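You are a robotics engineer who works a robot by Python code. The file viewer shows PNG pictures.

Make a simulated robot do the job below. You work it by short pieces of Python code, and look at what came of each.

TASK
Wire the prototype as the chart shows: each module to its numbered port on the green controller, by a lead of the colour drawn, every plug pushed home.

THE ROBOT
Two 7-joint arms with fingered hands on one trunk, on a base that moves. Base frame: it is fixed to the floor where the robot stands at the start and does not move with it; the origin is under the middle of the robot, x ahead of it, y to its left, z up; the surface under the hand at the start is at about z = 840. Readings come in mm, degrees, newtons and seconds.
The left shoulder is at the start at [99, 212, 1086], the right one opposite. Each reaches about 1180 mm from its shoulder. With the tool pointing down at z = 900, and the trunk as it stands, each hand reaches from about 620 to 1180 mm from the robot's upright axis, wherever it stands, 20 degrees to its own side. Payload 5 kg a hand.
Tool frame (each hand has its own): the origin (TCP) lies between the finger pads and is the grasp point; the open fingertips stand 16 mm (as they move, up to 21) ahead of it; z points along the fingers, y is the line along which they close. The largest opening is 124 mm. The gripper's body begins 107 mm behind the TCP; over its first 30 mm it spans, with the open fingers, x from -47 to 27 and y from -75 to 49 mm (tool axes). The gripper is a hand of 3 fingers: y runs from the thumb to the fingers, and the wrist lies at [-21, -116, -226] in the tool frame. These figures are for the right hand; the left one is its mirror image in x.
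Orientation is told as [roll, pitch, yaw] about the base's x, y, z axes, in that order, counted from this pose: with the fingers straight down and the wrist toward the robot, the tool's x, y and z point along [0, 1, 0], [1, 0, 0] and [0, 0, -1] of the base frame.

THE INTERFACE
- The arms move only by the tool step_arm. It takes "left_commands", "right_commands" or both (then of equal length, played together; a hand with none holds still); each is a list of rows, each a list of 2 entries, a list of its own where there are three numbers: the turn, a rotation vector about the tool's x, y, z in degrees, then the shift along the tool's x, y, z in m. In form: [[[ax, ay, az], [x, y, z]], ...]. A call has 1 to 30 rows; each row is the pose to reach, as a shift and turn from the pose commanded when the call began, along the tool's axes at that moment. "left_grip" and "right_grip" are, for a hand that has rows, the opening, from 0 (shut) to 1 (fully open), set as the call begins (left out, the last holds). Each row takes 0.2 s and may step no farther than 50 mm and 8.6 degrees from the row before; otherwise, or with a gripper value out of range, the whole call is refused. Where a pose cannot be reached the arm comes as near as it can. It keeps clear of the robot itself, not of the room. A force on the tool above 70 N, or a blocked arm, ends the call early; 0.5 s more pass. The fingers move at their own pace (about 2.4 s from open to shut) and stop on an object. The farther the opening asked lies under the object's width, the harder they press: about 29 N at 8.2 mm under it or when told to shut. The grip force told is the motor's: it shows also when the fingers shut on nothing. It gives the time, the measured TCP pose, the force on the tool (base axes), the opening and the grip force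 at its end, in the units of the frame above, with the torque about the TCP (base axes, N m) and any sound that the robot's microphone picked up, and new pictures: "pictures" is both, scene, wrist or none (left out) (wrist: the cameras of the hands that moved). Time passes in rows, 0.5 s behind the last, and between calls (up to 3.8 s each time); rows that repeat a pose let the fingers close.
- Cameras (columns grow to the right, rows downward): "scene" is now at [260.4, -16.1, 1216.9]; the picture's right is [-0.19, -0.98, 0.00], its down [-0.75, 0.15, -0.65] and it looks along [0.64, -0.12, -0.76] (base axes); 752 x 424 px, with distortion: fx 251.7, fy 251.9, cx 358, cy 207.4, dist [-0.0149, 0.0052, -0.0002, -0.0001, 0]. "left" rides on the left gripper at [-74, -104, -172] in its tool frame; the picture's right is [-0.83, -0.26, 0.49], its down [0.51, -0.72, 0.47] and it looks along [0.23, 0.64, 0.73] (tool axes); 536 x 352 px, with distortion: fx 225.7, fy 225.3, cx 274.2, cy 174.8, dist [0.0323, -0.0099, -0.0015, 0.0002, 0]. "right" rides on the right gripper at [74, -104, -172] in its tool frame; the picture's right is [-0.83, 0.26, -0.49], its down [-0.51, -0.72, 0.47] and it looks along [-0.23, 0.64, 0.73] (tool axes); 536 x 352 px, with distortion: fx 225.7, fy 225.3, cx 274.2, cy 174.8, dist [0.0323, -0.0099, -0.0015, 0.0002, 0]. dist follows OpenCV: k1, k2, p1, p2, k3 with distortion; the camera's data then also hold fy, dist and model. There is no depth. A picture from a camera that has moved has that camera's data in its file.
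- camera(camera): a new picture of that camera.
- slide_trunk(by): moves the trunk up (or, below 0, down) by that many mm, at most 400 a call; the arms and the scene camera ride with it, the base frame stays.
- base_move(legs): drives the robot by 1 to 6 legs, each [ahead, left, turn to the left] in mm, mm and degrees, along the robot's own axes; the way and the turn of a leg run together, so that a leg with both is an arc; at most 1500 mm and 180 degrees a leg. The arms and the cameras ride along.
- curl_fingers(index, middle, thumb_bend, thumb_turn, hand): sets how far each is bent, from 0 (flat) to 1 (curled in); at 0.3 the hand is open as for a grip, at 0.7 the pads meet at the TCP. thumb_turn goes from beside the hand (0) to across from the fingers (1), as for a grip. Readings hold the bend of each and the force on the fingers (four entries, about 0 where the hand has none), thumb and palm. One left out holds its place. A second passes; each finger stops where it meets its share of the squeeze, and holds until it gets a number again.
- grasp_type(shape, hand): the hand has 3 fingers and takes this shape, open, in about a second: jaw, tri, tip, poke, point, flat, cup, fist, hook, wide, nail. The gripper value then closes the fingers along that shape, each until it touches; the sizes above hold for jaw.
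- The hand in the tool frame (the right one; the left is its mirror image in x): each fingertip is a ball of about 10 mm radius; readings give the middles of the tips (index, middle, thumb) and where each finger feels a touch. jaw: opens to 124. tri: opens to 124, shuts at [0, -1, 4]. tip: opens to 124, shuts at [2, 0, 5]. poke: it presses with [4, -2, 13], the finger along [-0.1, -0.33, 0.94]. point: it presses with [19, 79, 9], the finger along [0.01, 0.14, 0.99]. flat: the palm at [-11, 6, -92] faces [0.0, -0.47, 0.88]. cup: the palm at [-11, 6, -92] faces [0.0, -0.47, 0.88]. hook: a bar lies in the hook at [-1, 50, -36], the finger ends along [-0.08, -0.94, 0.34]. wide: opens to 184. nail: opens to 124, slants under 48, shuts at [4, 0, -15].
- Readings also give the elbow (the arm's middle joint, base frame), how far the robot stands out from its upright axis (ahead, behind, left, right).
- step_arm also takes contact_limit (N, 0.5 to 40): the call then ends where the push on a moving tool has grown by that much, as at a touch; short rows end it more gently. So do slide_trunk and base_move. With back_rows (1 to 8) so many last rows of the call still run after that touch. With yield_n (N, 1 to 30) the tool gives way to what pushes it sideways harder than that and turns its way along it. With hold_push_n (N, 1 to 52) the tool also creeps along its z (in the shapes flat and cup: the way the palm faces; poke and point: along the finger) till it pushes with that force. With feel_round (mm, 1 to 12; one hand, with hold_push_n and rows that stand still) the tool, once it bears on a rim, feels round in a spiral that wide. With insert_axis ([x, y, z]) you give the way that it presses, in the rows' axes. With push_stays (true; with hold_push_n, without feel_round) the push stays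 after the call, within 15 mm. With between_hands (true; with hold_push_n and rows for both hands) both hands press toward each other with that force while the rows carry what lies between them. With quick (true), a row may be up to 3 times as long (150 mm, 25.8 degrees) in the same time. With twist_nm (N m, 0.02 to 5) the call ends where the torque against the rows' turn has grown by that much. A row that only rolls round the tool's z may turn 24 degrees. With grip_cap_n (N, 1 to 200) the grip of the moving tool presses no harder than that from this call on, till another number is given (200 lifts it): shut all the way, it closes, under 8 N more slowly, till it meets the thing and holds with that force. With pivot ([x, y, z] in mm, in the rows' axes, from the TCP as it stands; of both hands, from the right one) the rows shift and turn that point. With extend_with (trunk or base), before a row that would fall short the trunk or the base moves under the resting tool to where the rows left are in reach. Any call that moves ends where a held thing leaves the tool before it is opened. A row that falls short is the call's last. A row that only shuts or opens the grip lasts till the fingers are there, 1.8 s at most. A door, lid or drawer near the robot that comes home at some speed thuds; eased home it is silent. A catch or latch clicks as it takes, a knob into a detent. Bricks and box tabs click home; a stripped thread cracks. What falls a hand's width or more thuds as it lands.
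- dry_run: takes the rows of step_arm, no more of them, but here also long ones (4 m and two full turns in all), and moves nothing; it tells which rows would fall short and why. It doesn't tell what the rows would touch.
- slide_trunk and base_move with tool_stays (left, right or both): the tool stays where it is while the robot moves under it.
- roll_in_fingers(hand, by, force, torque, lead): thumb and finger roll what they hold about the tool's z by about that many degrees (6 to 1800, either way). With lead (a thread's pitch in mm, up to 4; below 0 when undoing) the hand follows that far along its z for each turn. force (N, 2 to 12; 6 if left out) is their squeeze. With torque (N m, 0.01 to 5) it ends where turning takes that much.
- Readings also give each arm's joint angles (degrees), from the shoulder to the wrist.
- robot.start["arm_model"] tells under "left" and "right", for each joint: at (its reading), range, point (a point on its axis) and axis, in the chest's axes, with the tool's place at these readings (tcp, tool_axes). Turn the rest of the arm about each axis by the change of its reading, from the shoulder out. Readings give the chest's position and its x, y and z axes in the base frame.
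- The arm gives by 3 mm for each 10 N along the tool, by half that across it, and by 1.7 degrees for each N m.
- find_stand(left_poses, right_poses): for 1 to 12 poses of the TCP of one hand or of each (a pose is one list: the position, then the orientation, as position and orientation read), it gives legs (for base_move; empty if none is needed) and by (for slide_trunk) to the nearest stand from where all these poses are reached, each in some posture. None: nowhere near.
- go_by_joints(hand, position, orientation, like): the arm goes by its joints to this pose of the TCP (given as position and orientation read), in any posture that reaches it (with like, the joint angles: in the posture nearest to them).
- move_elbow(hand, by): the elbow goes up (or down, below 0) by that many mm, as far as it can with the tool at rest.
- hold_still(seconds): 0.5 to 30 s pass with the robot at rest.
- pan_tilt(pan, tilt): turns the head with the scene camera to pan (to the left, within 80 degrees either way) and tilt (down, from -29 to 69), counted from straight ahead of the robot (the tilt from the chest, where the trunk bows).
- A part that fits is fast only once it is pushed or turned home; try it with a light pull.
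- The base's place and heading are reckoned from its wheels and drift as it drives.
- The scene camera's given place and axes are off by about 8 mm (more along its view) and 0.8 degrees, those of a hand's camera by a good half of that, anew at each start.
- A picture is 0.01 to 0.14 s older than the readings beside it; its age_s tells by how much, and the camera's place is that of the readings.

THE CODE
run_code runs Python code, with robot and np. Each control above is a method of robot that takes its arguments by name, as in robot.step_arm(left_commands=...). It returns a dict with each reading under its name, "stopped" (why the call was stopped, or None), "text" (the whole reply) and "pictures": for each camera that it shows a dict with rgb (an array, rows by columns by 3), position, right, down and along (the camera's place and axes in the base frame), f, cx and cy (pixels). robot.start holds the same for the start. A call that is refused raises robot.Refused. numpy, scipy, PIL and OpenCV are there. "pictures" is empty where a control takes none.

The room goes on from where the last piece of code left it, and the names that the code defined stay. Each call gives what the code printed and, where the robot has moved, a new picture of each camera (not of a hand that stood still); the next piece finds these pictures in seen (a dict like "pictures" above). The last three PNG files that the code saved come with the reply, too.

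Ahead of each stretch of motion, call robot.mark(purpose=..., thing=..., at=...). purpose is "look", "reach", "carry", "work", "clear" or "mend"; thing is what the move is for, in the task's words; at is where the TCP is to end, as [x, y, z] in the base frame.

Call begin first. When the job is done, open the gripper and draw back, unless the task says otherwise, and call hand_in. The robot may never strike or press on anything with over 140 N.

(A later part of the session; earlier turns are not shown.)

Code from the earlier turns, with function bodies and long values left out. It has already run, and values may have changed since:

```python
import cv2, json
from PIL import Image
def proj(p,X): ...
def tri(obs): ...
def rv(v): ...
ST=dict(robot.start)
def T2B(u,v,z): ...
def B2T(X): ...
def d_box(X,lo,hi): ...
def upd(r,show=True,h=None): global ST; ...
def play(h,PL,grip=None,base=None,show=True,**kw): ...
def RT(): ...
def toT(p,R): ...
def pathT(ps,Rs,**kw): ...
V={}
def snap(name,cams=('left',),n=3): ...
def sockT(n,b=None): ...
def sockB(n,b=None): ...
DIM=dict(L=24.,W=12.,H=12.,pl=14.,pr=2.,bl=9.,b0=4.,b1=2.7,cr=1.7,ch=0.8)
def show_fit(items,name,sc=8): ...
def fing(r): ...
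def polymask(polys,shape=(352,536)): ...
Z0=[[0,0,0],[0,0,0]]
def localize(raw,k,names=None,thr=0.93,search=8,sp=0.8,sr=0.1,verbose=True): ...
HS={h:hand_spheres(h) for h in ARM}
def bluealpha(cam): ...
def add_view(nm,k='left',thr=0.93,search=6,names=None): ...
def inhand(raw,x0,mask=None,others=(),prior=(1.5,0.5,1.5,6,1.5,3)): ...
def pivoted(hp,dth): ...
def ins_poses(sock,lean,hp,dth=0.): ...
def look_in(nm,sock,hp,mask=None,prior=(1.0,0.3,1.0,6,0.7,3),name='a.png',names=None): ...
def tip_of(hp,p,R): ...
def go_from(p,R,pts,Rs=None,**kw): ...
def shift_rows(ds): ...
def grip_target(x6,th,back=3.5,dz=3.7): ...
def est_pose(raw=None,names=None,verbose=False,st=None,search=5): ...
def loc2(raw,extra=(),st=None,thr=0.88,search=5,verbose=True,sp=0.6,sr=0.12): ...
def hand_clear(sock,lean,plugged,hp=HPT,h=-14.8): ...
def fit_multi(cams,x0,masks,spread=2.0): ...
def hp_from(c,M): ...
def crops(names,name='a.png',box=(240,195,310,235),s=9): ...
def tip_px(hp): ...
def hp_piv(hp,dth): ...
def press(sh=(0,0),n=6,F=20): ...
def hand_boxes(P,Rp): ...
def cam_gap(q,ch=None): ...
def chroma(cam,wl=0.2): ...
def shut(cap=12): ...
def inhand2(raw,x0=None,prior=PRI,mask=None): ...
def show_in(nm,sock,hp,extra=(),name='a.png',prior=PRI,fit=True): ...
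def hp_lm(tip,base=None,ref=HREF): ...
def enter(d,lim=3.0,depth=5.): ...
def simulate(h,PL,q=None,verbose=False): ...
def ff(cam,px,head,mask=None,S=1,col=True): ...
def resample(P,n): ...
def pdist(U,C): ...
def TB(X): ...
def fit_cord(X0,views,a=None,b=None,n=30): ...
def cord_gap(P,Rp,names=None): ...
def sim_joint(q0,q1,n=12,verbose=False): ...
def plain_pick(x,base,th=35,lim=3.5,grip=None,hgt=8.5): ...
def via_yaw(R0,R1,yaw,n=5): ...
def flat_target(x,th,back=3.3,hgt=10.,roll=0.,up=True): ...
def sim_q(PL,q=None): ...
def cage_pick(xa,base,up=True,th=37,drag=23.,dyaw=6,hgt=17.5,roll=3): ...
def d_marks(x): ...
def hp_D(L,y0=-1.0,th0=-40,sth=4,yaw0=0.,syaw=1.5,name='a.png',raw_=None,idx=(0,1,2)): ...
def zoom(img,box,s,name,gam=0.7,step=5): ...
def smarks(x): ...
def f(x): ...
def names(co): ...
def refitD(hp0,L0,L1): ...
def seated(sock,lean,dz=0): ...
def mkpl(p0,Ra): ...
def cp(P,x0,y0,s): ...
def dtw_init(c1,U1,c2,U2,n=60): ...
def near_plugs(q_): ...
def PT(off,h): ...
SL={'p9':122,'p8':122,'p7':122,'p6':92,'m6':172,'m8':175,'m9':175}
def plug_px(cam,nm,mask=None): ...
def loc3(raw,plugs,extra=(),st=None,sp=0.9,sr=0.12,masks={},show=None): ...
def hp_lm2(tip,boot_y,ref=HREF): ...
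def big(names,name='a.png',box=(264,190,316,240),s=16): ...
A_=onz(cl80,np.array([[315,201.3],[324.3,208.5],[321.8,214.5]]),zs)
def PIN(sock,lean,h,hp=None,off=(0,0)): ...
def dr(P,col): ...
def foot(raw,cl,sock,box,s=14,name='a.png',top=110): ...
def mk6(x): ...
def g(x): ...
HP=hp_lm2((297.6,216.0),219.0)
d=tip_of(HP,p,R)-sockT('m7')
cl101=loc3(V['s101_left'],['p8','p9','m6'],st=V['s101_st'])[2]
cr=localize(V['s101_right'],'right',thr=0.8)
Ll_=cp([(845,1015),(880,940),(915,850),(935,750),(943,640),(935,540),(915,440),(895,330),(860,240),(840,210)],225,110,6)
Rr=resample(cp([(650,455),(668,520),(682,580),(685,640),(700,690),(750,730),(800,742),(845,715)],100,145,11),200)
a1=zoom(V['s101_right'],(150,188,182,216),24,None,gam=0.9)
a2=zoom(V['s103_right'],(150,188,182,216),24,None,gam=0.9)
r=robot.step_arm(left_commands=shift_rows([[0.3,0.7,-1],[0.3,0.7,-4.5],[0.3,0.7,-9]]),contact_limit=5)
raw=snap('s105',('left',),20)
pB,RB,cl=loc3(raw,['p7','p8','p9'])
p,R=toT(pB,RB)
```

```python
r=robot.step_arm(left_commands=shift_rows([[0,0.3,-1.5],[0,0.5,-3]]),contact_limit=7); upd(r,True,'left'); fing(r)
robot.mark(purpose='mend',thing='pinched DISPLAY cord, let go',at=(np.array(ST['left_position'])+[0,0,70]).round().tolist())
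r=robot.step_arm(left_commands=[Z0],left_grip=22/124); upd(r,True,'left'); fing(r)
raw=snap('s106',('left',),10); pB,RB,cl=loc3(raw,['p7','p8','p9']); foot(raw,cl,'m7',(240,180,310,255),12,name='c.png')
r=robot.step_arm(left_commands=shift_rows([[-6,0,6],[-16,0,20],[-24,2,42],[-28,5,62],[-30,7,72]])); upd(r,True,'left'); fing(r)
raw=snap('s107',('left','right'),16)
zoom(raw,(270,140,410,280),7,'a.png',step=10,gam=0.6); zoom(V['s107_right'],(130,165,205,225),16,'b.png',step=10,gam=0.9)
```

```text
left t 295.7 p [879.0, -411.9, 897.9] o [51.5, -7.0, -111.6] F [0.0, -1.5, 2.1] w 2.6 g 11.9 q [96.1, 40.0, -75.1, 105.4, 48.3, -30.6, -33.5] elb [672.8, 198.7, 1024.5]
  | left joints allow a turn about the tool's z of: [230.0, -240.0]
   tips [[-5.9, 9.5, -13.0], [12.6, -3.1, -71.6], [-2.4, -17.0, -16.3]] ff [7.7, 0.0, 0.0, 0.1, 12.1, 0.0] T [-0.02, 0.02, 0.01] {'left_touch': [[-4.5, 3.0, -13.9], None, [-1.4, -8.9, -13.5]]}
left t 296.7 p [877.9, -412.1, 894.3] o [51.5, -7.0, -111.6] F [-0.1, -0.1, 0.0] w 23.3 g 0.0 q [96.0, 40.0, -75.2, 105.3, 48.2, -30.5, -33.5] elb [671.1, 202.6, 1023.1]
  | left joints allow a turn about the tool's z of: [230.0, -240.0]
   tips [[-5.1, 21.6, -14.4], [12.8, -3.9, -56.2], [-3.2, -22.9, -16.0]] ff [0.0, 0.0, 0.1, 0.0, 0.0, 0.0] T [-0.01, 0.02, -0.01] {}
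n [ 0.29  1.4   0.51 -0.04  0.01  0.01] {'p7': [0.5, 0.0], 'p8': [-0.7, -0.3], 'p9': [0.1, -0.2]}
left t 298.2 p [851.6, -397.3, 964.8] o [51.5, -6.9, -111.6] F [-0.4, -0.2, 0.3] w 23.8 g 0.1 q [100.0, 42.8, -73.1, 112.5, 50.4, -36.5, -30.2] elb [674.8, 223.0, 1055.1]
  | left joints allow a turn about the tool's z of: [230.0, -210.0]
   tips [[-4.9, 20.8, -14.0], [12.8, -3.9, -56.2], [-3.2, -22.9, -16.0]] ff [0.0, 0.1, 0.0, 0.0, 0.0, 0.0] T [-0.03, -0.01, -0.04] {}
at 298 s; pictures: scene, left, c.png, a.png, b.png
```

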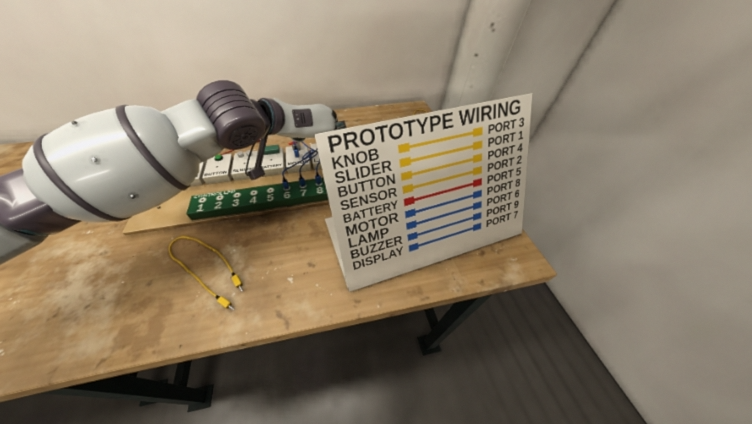

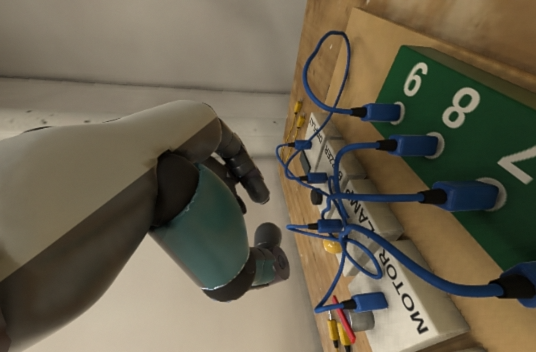

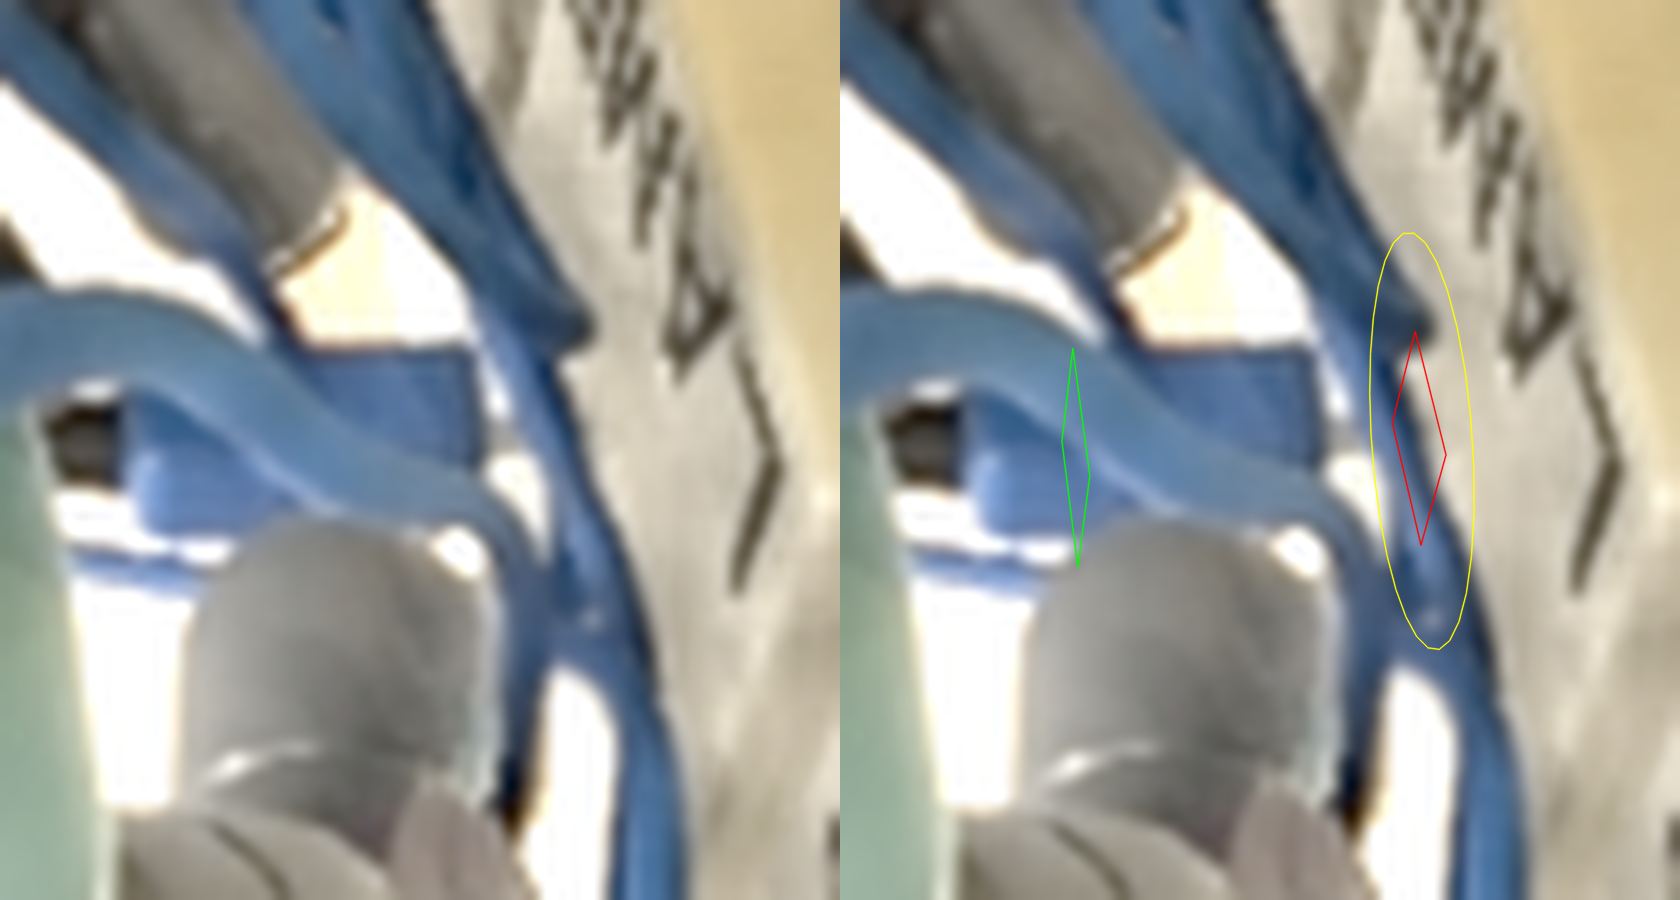

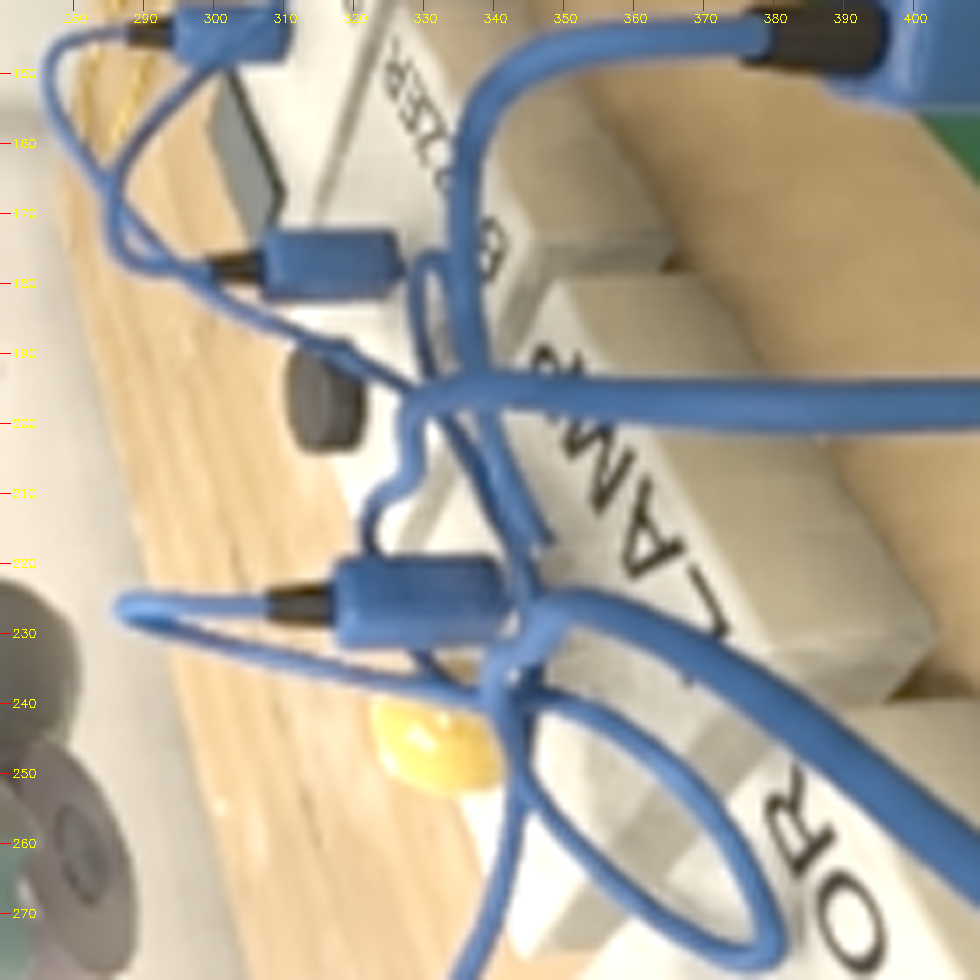

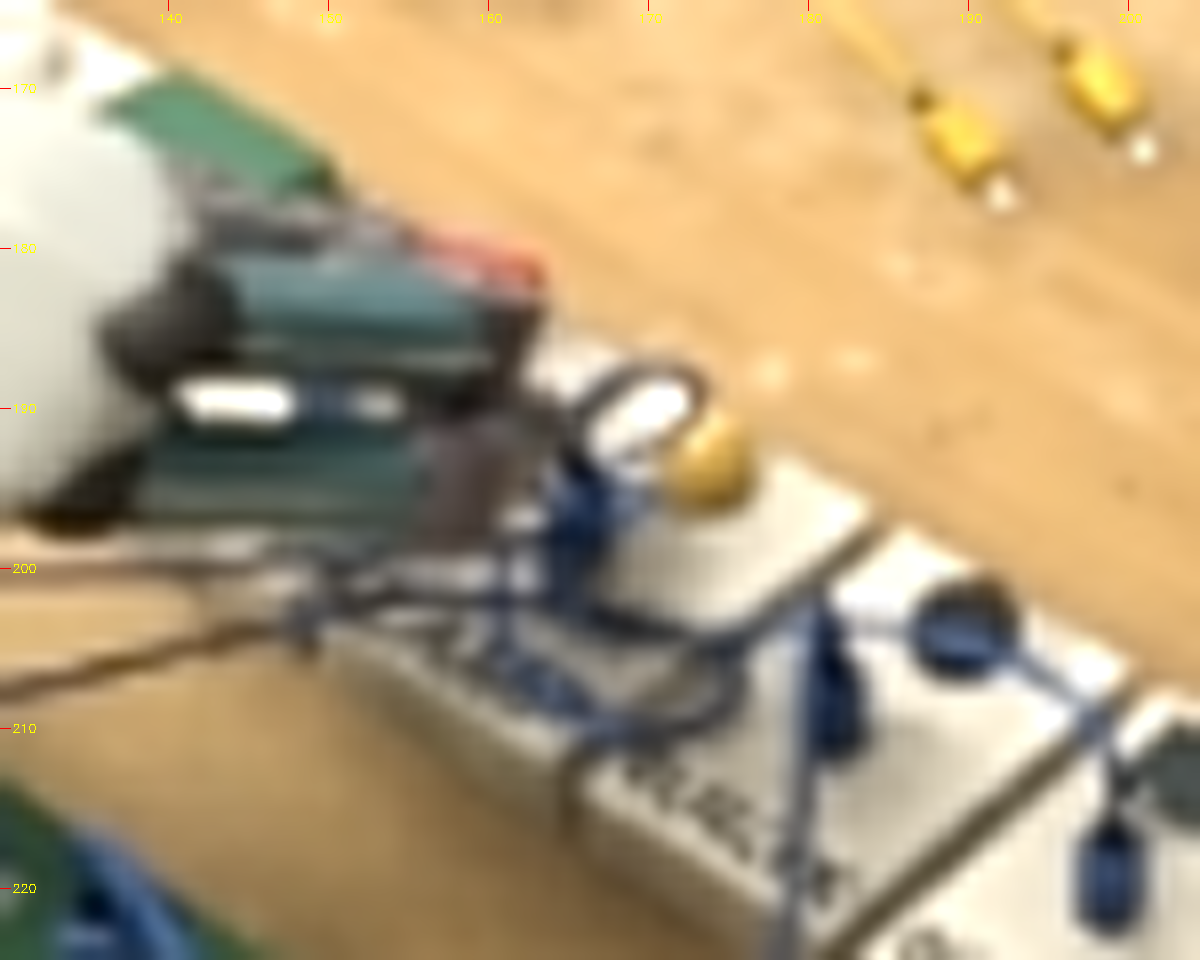

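```python
raw=snap('s107',('left','right'),30)
pB,RB,cl=loc3(raw,['p7','p8','p9','m6','m8']); p,R=toT(pB,RB); cr=localize(V['s107_right'],'right',thr=0.8)
foot(raw,cl,'m7',(312,190,364,256),16,top=130)
box=(154,186,184,214); s=28
im=np.asarray(V['s107_right']['rgbf'])[box[1]:box[3],box[0]:box[2]]; im=np.clip((im/170)**0.7*255,0,255).astype(np.uint8); im=cv2.resize(im,None,fx=s,fy=s,interpolation=cv2.INTER_LANCZOS4); im2=im.copy()
sq=np.array([[5.5,5.5],[5.5,-5.5],[-5.5,-5.5],[-5.5,5.5]])
for P,col in (([T2B(*(sockT('m7')+[a_,b_,1.6])) for a_,b_ in sq],(255,0,0)),([T2B(*(sockT('m7')+[a_,b_,33])) for a_,b_ in sq],(0,255,0)),([T2B(*(sockT('m7')+[15*np.cos(t),15*np.sin(t),1.6])) for t in np.linspace(0,6.28,30)],(255,255,0))):
    cv2.polylines(im2,[(((proj(cr,P)-box[:2]+.5)*s-.5)*16).round().astype(np.int32)],True,col,1,cv2.LINE_AA,4)
Image.fromarray(np.concatenate([im,im2],1)).save('b.png')
```

```text
n [ 0.64  0.77 -0.73  0.01  0.07  0.06] {'p7': [0.2, -0.1], 'p8': [-0.6, -0.4], 'p9': [0.1, 0.1], 'm6': [0.2, -0.3], 'm8': [-0.2, 0.5]}
right ['p3', 'p4', 'p5'] n [-0.08 -0.3  -0.02  0.06 -0.02  0.05] rms 0.04
at 298 s; pictures: a.png, b.png
```

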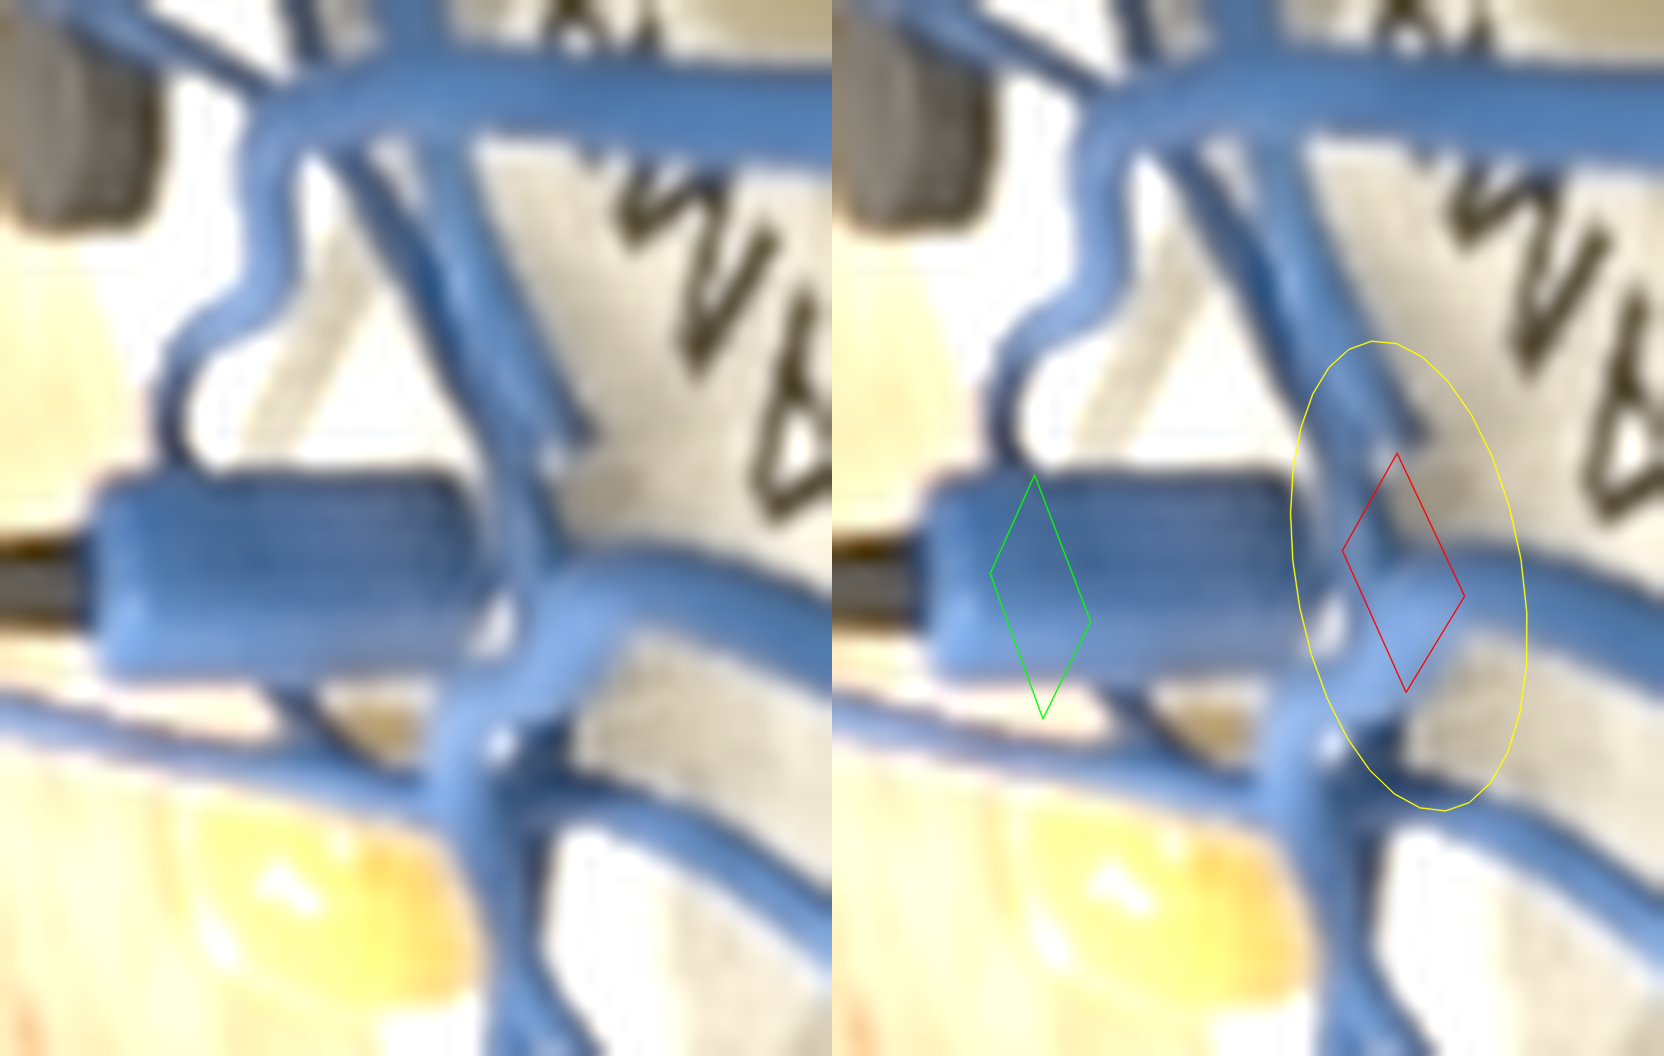

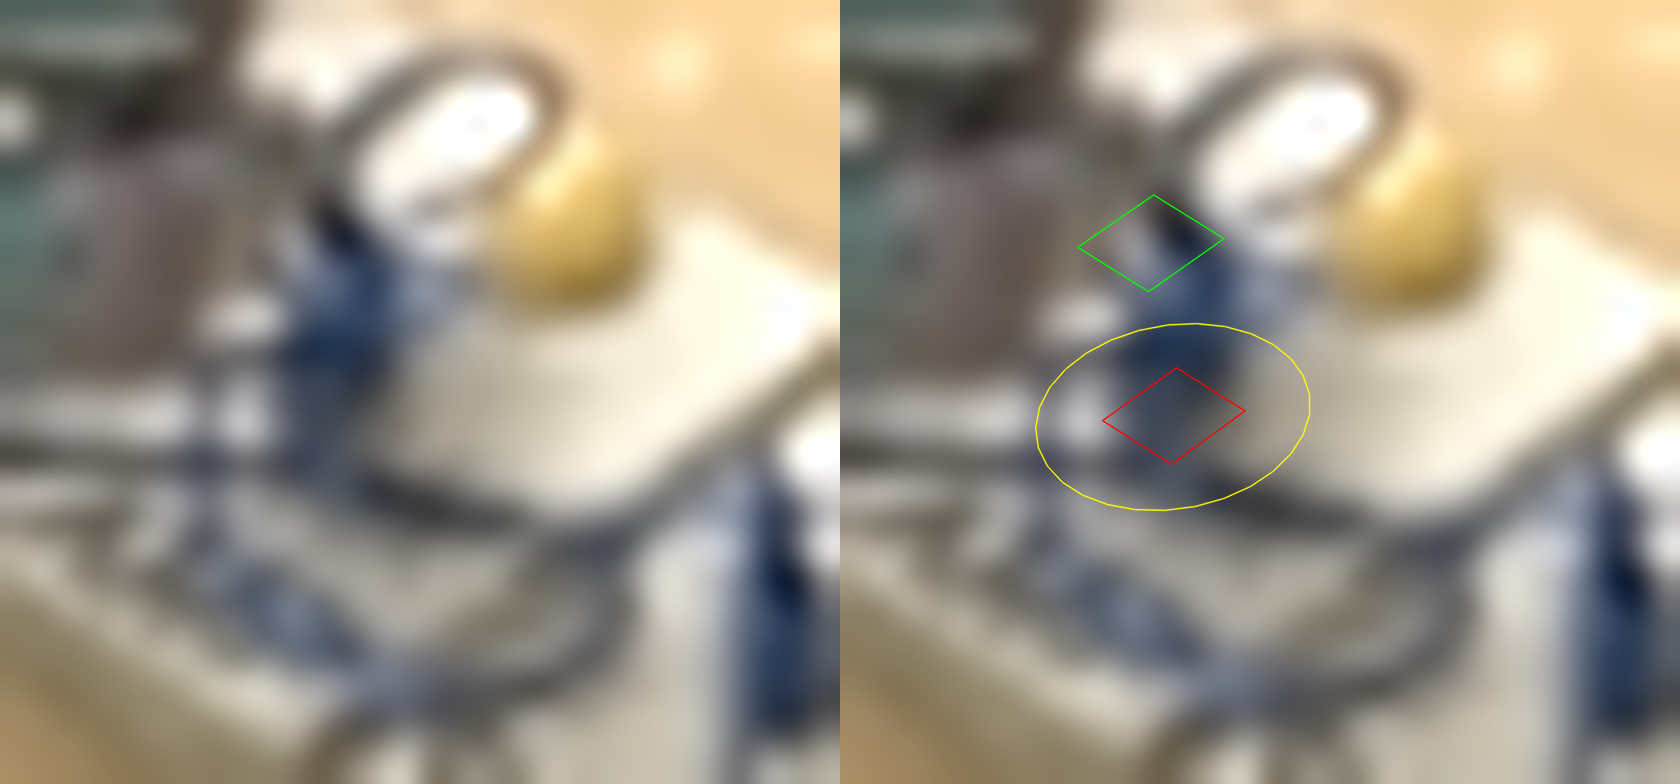

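```python
IT_=np.array([-5,21,-14.3])
Rs_=rv([0,0,-7])@rv([14,0,0])@R
def PI_(X,Rr=None):
    Rr=Rs_ if Rr is None else Rr; return np.array(X,float)-Rr@IT_,Rr
p0,Ra=p,R
PL=pathT([p0,PI_([120,-166,950])[0],PI_([129,-166,925])[0],PI_([129,-166,893])[0]],[Ra,Rs_,Rs_],ts=[0,0.6,1],step=14,astep=5)
q1=simulate('left',PL); print(near_plugs(q1))
for X in ([129,-166,889.5],[108,-163,889.5],[97,-143,889.5]):
    pt,_=PI_(X); S=pt+HS['left'][:,:3]@Rs_.T; S[0]=pt+Rs_@IT_; S[1]=pt+Rs_@[-3,-22.5,-16]; S[2]+=Rs_@[0,6,0]; S[3]+=Rs_@[0,-5,0]; S[4]+=Rs_@[0,3,0]
    print(np.c_[S,S[:,2]-HS['left'][:,3]].round().astype(int)[:9].tolist())
    for n_ in ('m6','m7','m8'):
        d_=d_box(S,sockT(n_)+[-6,-6,0],sockT(n_)+[6,6,42 if n_=='m7' else 36])-HS['left'][:,3]; print('  ',n_,d_.min().round(1),d_.argmin())
```

```text
n 9 q_end [105.  38. -83. 101.  61. -36. -50.] elbowT [-224.  354. 1075.] err 0.0003 margin 37 cam 99 jump 5 {'chart': 78, 'table': 71, 'boxes': 5, 'feat': 2, 'plugs': 9}
[('m8', 10, 4, [100, -192, 906, 12]), ('m6', 9, 5, [105, -94, 937, 17]), ('p6', 22, 14, [-15, -19, 957, 22])]
[[129, -166, 890, 880], [137, -124, 897, 887], [120, -184, 891, 880], [135, -102, 907, 893], [100, -195, 902, 890], [105, -94, 933, 916], [115, -176, 922, 910], [118, -145, 927, 915], [76, -185, 923, 909]]
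   m6 8.9 5
   m7 -5.7 7
   m8 8.8 4
[[108, -163, 890, 880], [116, -121, 897, 887], [99, -181, 891, 880], [114, -99, 907, 893], [79, -192, 902, 890], [84, -91, 933, 916], [94, -173, 922, 910], [97, -142, 927, 915], [55, -182, 923, 909]]
   m6 6.8 3
   m7 4.5 0
   m8 21.8 2
[[97, -143, 890, 880], [105, -101, 897, 887], [88, -161, 891, 880], [103, -79, 907, 893], [68, -172, 902, 890], [73, -71, 933, 916], [83, -153, 922, 910], [86, -122, 927, 915], [44, -162, 923, 909]]
   m6 -2.7 3
   m7 7.0 0
   m8 44.6 2
at 298 s; pictures: none, as the robot has not moved
```

```python
Rs_=rv([0,0,-4])@rv([14,0,0])@R
PL=pathT([p0,PI_([115,-167,950])[0],PI_([126,-167,930])[0],PI_([126,-167,897])[0]],[Ra,Rs_,Rs_],ts=[0,0.6,1],step=14,astep=5)
q1=simulate('left',PL); print(near_plugs(q1))
robot.mark(purpose='mend',thing='DISPLAY cord, pushed away from the LAMP plug',at=PL[-1][0].round().tolist())
r=play('left',PL,base=(pB,RB)); fing(r)
r=robot.step_arm(left_commands=shift_rows([[0,0,-5],[0,0,-10]]),contact_limit=2.5); upd(r,True,'left'); fing(r)
raw=snap('s108',('left',),12)
pB,RB,cl=loc3(raw,['p7','p8','p9']); p,R=toT(pB,RB); print((p+np.array(ST['left_fingertips'])@R.T).round(1))
foot(raw,cl,'m7',(235,175,305,245),12)
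```

```text
n 9 q_end [104.  37. -82. 102.  56. -39. -44.] elbowT [-224.  352. 1069.] err 0.0003 margin 37 cam 99 jump 4 {'chart': 77, 'table': 75, 'boxes': 9, 'feat': 7, 'plugs': 9}
[('m8', 9, 4, [99, -194, 910, 12]), ('m6', 15, 3, [128, -107, 913, 14])]
left t 300.4 p [889.4, -415.7, 898.9] o [50.6, 7.0, -115.5] F [1.6, -1.3, 5.0] w 23.5 g 0.1 q [103.8, 37.2, -80.7, 102.5, 55.8, -39.7, -44.5] elb [692.1, 175.3, 1064.9]
  | left joints allow a turn about the tool's z of: [210.0, -250.0]
   tips [[-4.9, 20.8, -14.0], [12.8, -3.9, -56.2], [-3.2, -22.9, -16.0]] ff [0.0, 0.0, 0.0, 0.1, 0.0, 0.0] T [0.01, 0.13, 0.04] {}
left t 301.5 p [889.3, -414.9, 895.7] o [50.6, 7.0, -115.5] F [-0.7, -0.8, 5.0] w 22.9 g 0.0 q [104.3, 37.2, -81.5, 102.5, 55.7, -39.2, -44.0] elb [693.8, 173.6, 1069.9]
STOPPED: stopped in row 2 (left hand): the force on the tool changed by as much as was asked; the commanded pose now lies on the row's line, as far along as the tool got
  | left joints allow a turn about the tool's z of: [210.0, -250.0] | stopped in row 2 (left hand): the force on the tool changed by as much as was asked; the commanded pose now lies on the row's line, as far along as the tool got
   tips [[-4.9, 20.8, -14.0], [12.8, -3.9, -56.2], [-3.2, -22.9, -16.0]] ff [0.0, 0.1, 0.0, 0.1, 0.0, 0.0] T [0.03, 0.11, 0.04] {}
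n [ 0.57  0.59  0.03 -0.    0.01  0.02] {'p7': [0.2, -0.3], 'p8': [-0.8, -0.3], 'p9': [0.3, 0.2]}
[[ 126.5 -167.5  898.2]
 [ 108.  -145.1  941.4]
 [ 131.8 -124.7  906. ]]
at 302 s; pictures: scene, left, a.png
```

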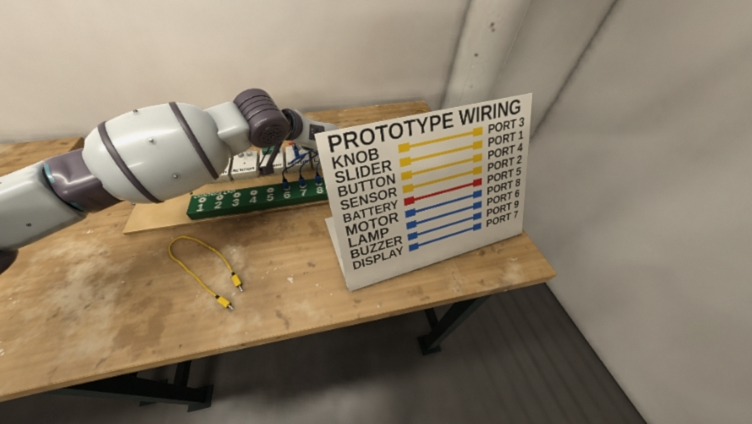

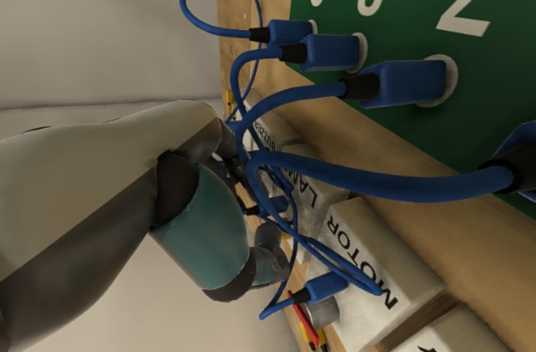

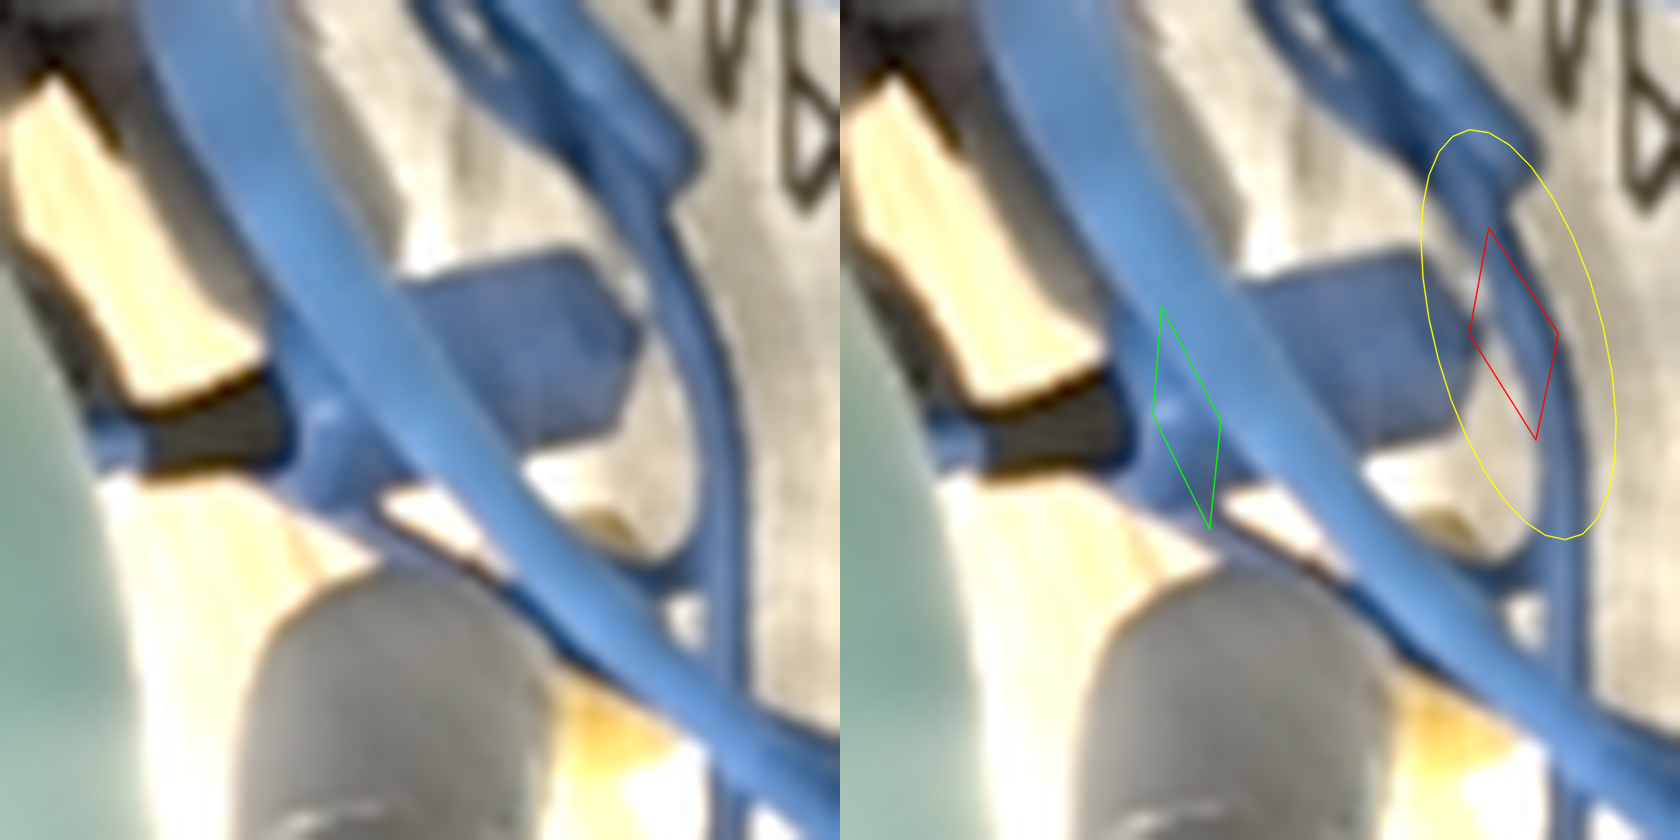

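```python
raw=snap('s108',('left','right'),30)
pB,RB,cl=loc3(raw,['p7','p8','m6']); p,R=toT(pB,RB); print(proj(cl,A_).round(1))
mk=polymask([[(244,172),(260,172),(266,192),(282,217),(300,236),(296,242),(274,222),(254,199)],[(240,175),(256,175),(268,199),(257,204)],[(254,215),(265,217),(290,235),(250,240)]])
x_,cm_,uv=plug_px(cl,'m7' if 'm7' in SL else SL.setdefault('m7',179) and 'm7',mk); print(x_.round(1))
show_fit([(cl,*cm_,DIM)],'b.png')
foot(raw,cl,'m7',(236,175,306,235),12,top=130); zoom(V['s108_right'],(140,170,200,225),16,'c.png',step=10,gam=0.9)
print(ST['left_ft_torque'],ST['left_wrist_force'],p)
```

```text
n [ 0.49  0.77 -0.28 -0.04  0.02  0.02] {'p7': [0.5, 0.1], 'p8': [-0.7, -0.0], 'm6': [0.0, -0.3]}
[[302.4 192.3]
 [317.  195.6]
 [314.7 202.3]]
[ -1.3  -2.2 175.2]
[0.03, 0.11, 0.04] [-0.7, -0.8, 5.0] [ 143.17473005 -147.8796179   895.80922399]
at 302 s; pictures: b.png, a.png, c.png
```

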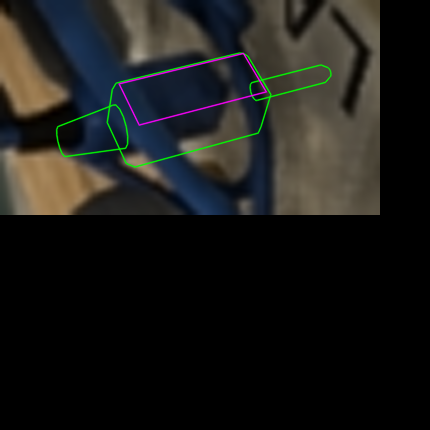

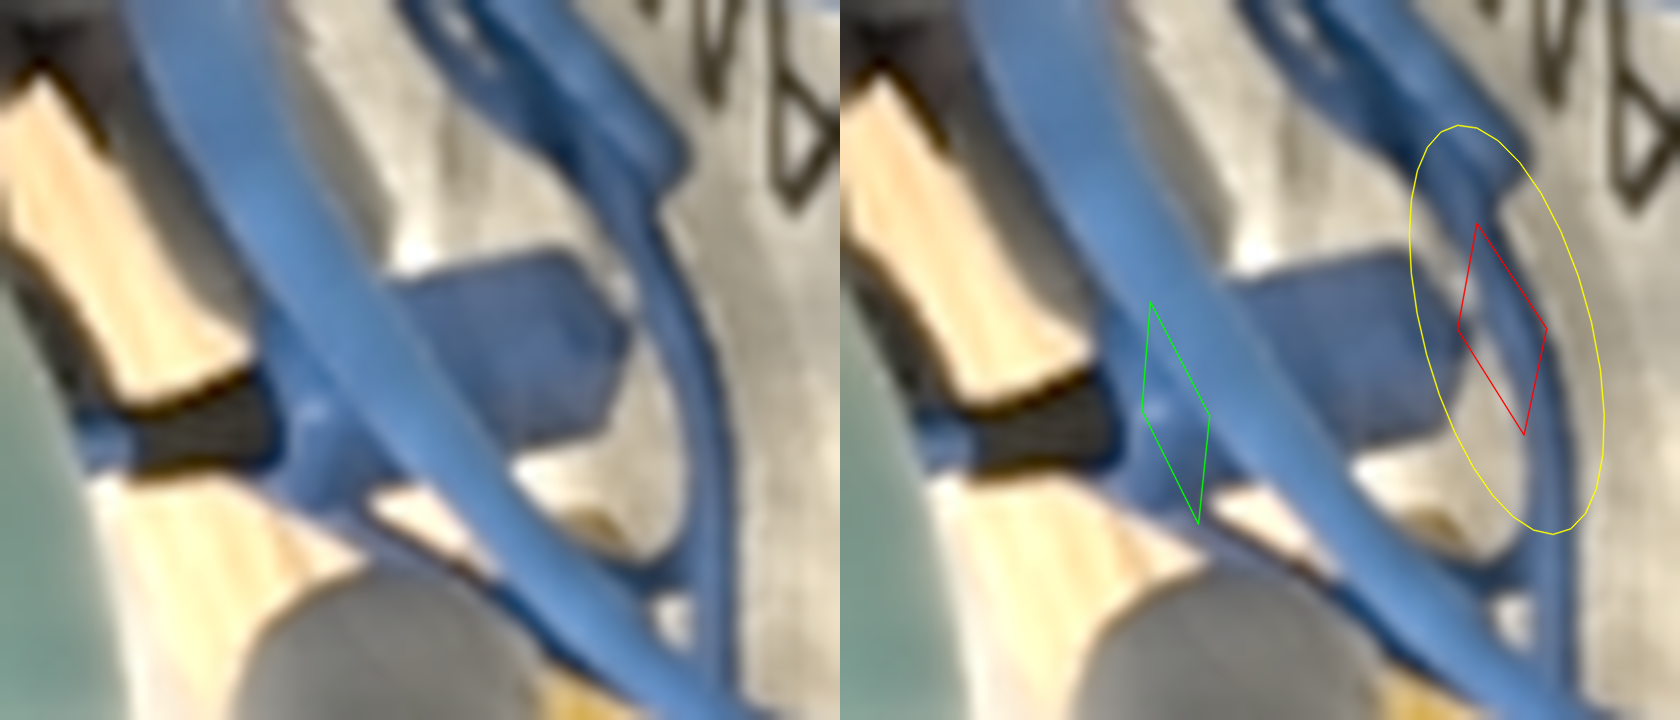

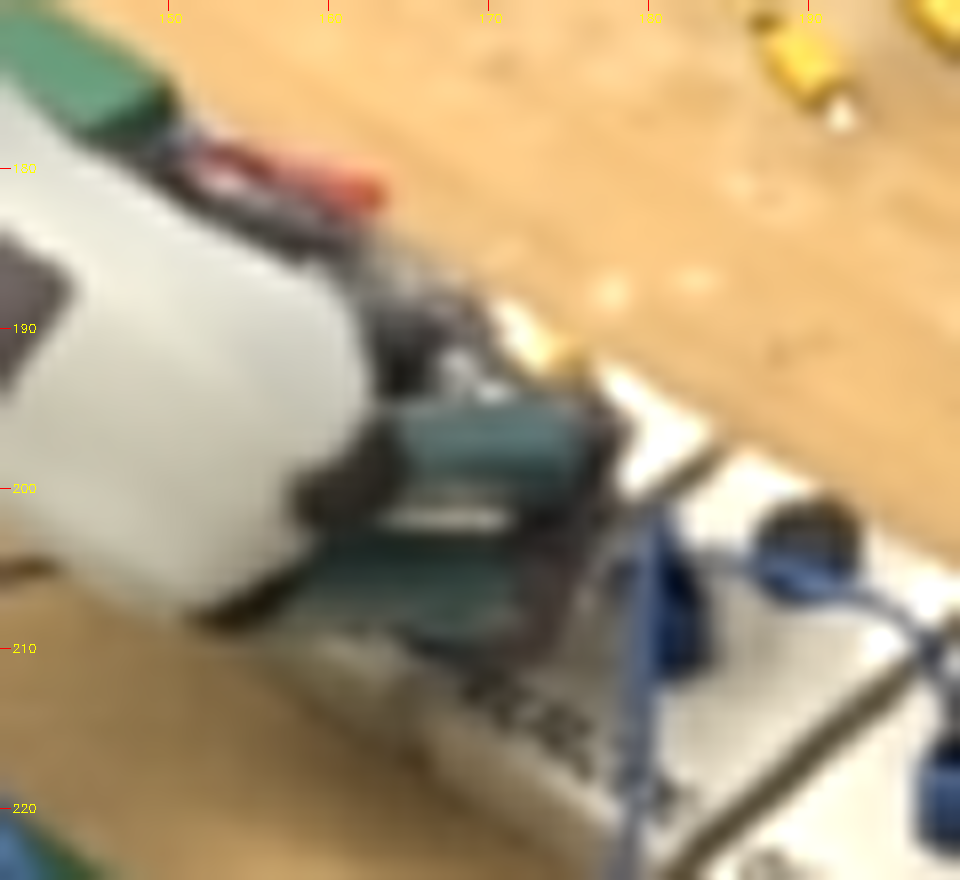

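```python
cl107=loc3(V['s107_left'],['p7','p8','p9','m6','m8'],st=V['s107_st'])[2]
for nm,c_,obs in (('s107',cl107,307.7),('s108',cl,246.9)):
    xs=proj(c_,[sockB('m7')+[0,0,35.2+dz] for dz in (0,10)])[:,0]; print(nm,'proud',((obs-xs[0])/(xs[1]-xs[0])*10).round(1))
print(RT().round(2))
Ft=RT().T@np.array(ST['left_wrist_force']); Tt=RT().T@np.array(ST['left_ft_torque']); print(Ft.round(1),Tt.round(3))
r=robot.hold_still(seconds=0.5); upd(r,True,'left'); print(r.get('left_mean force'),r.get('left_ft_torque')); fing(r)
print(R.round(2))
```

```text
n [ 0.64  0.77 -0.73  0.01  0.07  0.06] {'p7': [0.2, -0.1], 'p8': [-0.6, -0.4], 'p9': [0.1, 0.1], 'm6': [0.2, -0.3], 'm8': [-0.2, 0.5]}
s107 proud 8.0
s108 proud 4.1
[[ 0.95  0.31  0.  ]
 [-0.31  0.95  0.  ]
 [ 0.    0.    1.  ]]
[-0.4 -1.   5. ] [-0.005  0.114  0.04 ]
left t 302.2 p [889.2, -414.9, 895.8] o [50.6, 7.0, -115.5] F [0.0, -1.7, 5.0] w 22.9 g 0.0 q [104.3, 37.2, -81.5, 102.5, 55.7, -39.1, -44.0] elb [693.8, 173.6, 1069.9]
[-0.01, -0.48, 4.52] [0.03, 0.1, 0.02]
   tips [[-4.9, 20.8, -14.0], [12.8, -3.9, -56.2], [-3.2, -22.9, -16.0]] ff [0.0, 0.1, 0.0, 0.0, 0.1, 0.0] T [0.03, 0.1, 0.02] {}
[[ 0.62 -0.13  0.78]
 [-0.18 -0.98 -0.03]
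 [ 0.77 -0.12 -0.63]]
at 302 s; pictures: scene
```

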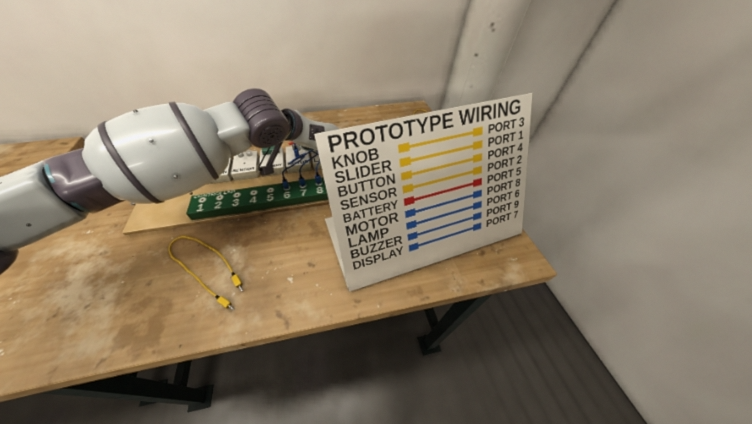

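```python
R2=rv([5,0,0])@rv([0,-10,0])@R
X0=p+R@IT_
PL=pathT([p,PI_(X0+[-1,0,3],R)[0],PI_([121,-167,900],R2)[0]],[R,R,R2],ts=[0,0.25,1],step=3,astep=4)
q1=simulate('left',PL); print(near_plugs(q1))
q2=simulate('left',pathT([PI_([121,-167,900],R2)[0],PI_([121,-167,890],R2)[0],PI_([106,-164,890],R2)[0],PI_([95,-152,890],R2)[0]],[R2,R2],step=6),q1); print(near_plugs(q2))
r=play('left',PL,base=(pB,RB)); fing(r)
r=robot.step_arm(left_commands=shift_rows([[0,0,-6],[0,0,-13]]),contact_limit=3); upd(r,True,'left'); fing(r)
raw=snap('s109',('left',),16)
pB,RB,cl=loc3(raw,['p7','p8','p9']); p,R=toT(pB,RB); print((p+np.array(ST['left_fingertips'])@R.T).round(1))
def proud(c_,obs,sock='m7'):
    xs=proj(c_,[sockB(sock)+[0,0,35.2+dz] for dz in (0,10)])[:,0]; return ((obs-xs[0])/(xs[1]-xs[0])*10).round(1)
print((RT().T@np.array(ST['left_ft_torque'])).round(3),p.round(1))
foot(raw,cl,'m7',(232,178,302,243),12,top=130)
```

```text
n 5 q_end [102.  38. -81. 107.  40. -41. -40.] elbowT [-230.  354. 1056.] err 0.0 margin 37 cam 99 jump 5 {'chart': 69, 'table': 66, 'boxes': 9, 'feat': 8, 'plugs': 9}
[('m8', 14, 4, [92, -195, 906, 12]), ('m6', 17, 3, [120, -109, 922, 14]), ('p6', 24, 14, [-39, -31, 949, 22])]
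n 8 q_end [100.  40. -81. 111.  37. -42. -39.] elbowT [-246.  373. 1048.] err 0.0001 margin 33 cam 99 jump 1 {'chart': 67, 'table': 56, 'boxes': 0, 'feat': 14, 'plugs': 0}
[('p9', 0, 10, [20, -165, 941, 27]), ('m6', 11, 3, [94, -94, 912, 14]), ('p8', 9, 11, [9, -126, 958, 32]), ('p7', 20, 9, [33, -97, 947, 22])]
left t 303.5 p [886.5, -413.6, 902.6] o [59.7, 13.2, -114.3] F [1.2, -1.1, 2.2] w 22.9 g 0.1 q [101.9, 37.4, -81.0, 106.7, 40.3, -41.5, -40.8] elb [688.2, 179.2, 1055.8]
  | left joints allow a turn about the tool's z of: [210.0, -260.0]
   tips [[-4.9, 20.8, -14.0], [12.8, -3.9, -56.2], [-3.2, -22.9, -16.0]] ff [0.1, 0.1, 0.0, 0.0, 0.0, 0.0] T [0.02, 0.04, 0.03] {}
left t 304.6 p [886.4, -414.7, 897.9] o [59.9, 13.1, -114.5] F [1.0, -1.6, 4.4] w 22.7 g 0.0 q [101.6, 37.3, -80.9, 106.5, 40.1, -41.4, -40.9] elb [687.3, 177.1, 1052.1]
STOPPED: stopped in row 2 (left hand): the force on the tool changed by as much as was asked; the commanded pose now lies on the row's line, as far along as the tool got
  | left joints allow a turn about the tool's z of: [210.0, -260.0] | stopped in row 2 (left hand): the force on the tool changed by as much as was asked; the commanded pose now lies on the row's line, as far along as the tool got
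   tips [[-4.9, 20.8, -14.0], [13.4, -5.3, -56.7], [-3.2, -22.9, -16.0]] ff [0.0, 0.0, 0.1, 0.0, 0.0, 0.0] T [0.04, 0.12, 0.02] {}
n [ 0.82  0.34  0.06 -0.01  0.02  0.01] {'p7': [0.2, -0.2], 'p8': [-0.9, -0.1], 'p9': [0.2, 0.1]}
[[ 123.6 -166.8  896.8]
 [  98.  -146.7  939. ]
 [ 127.5 -125.   909.1]]
[0.001 0.126 0.02 ] [ 140.4 -147.7  898.8]
at 305 s; pictures: scene, left, a.png
```

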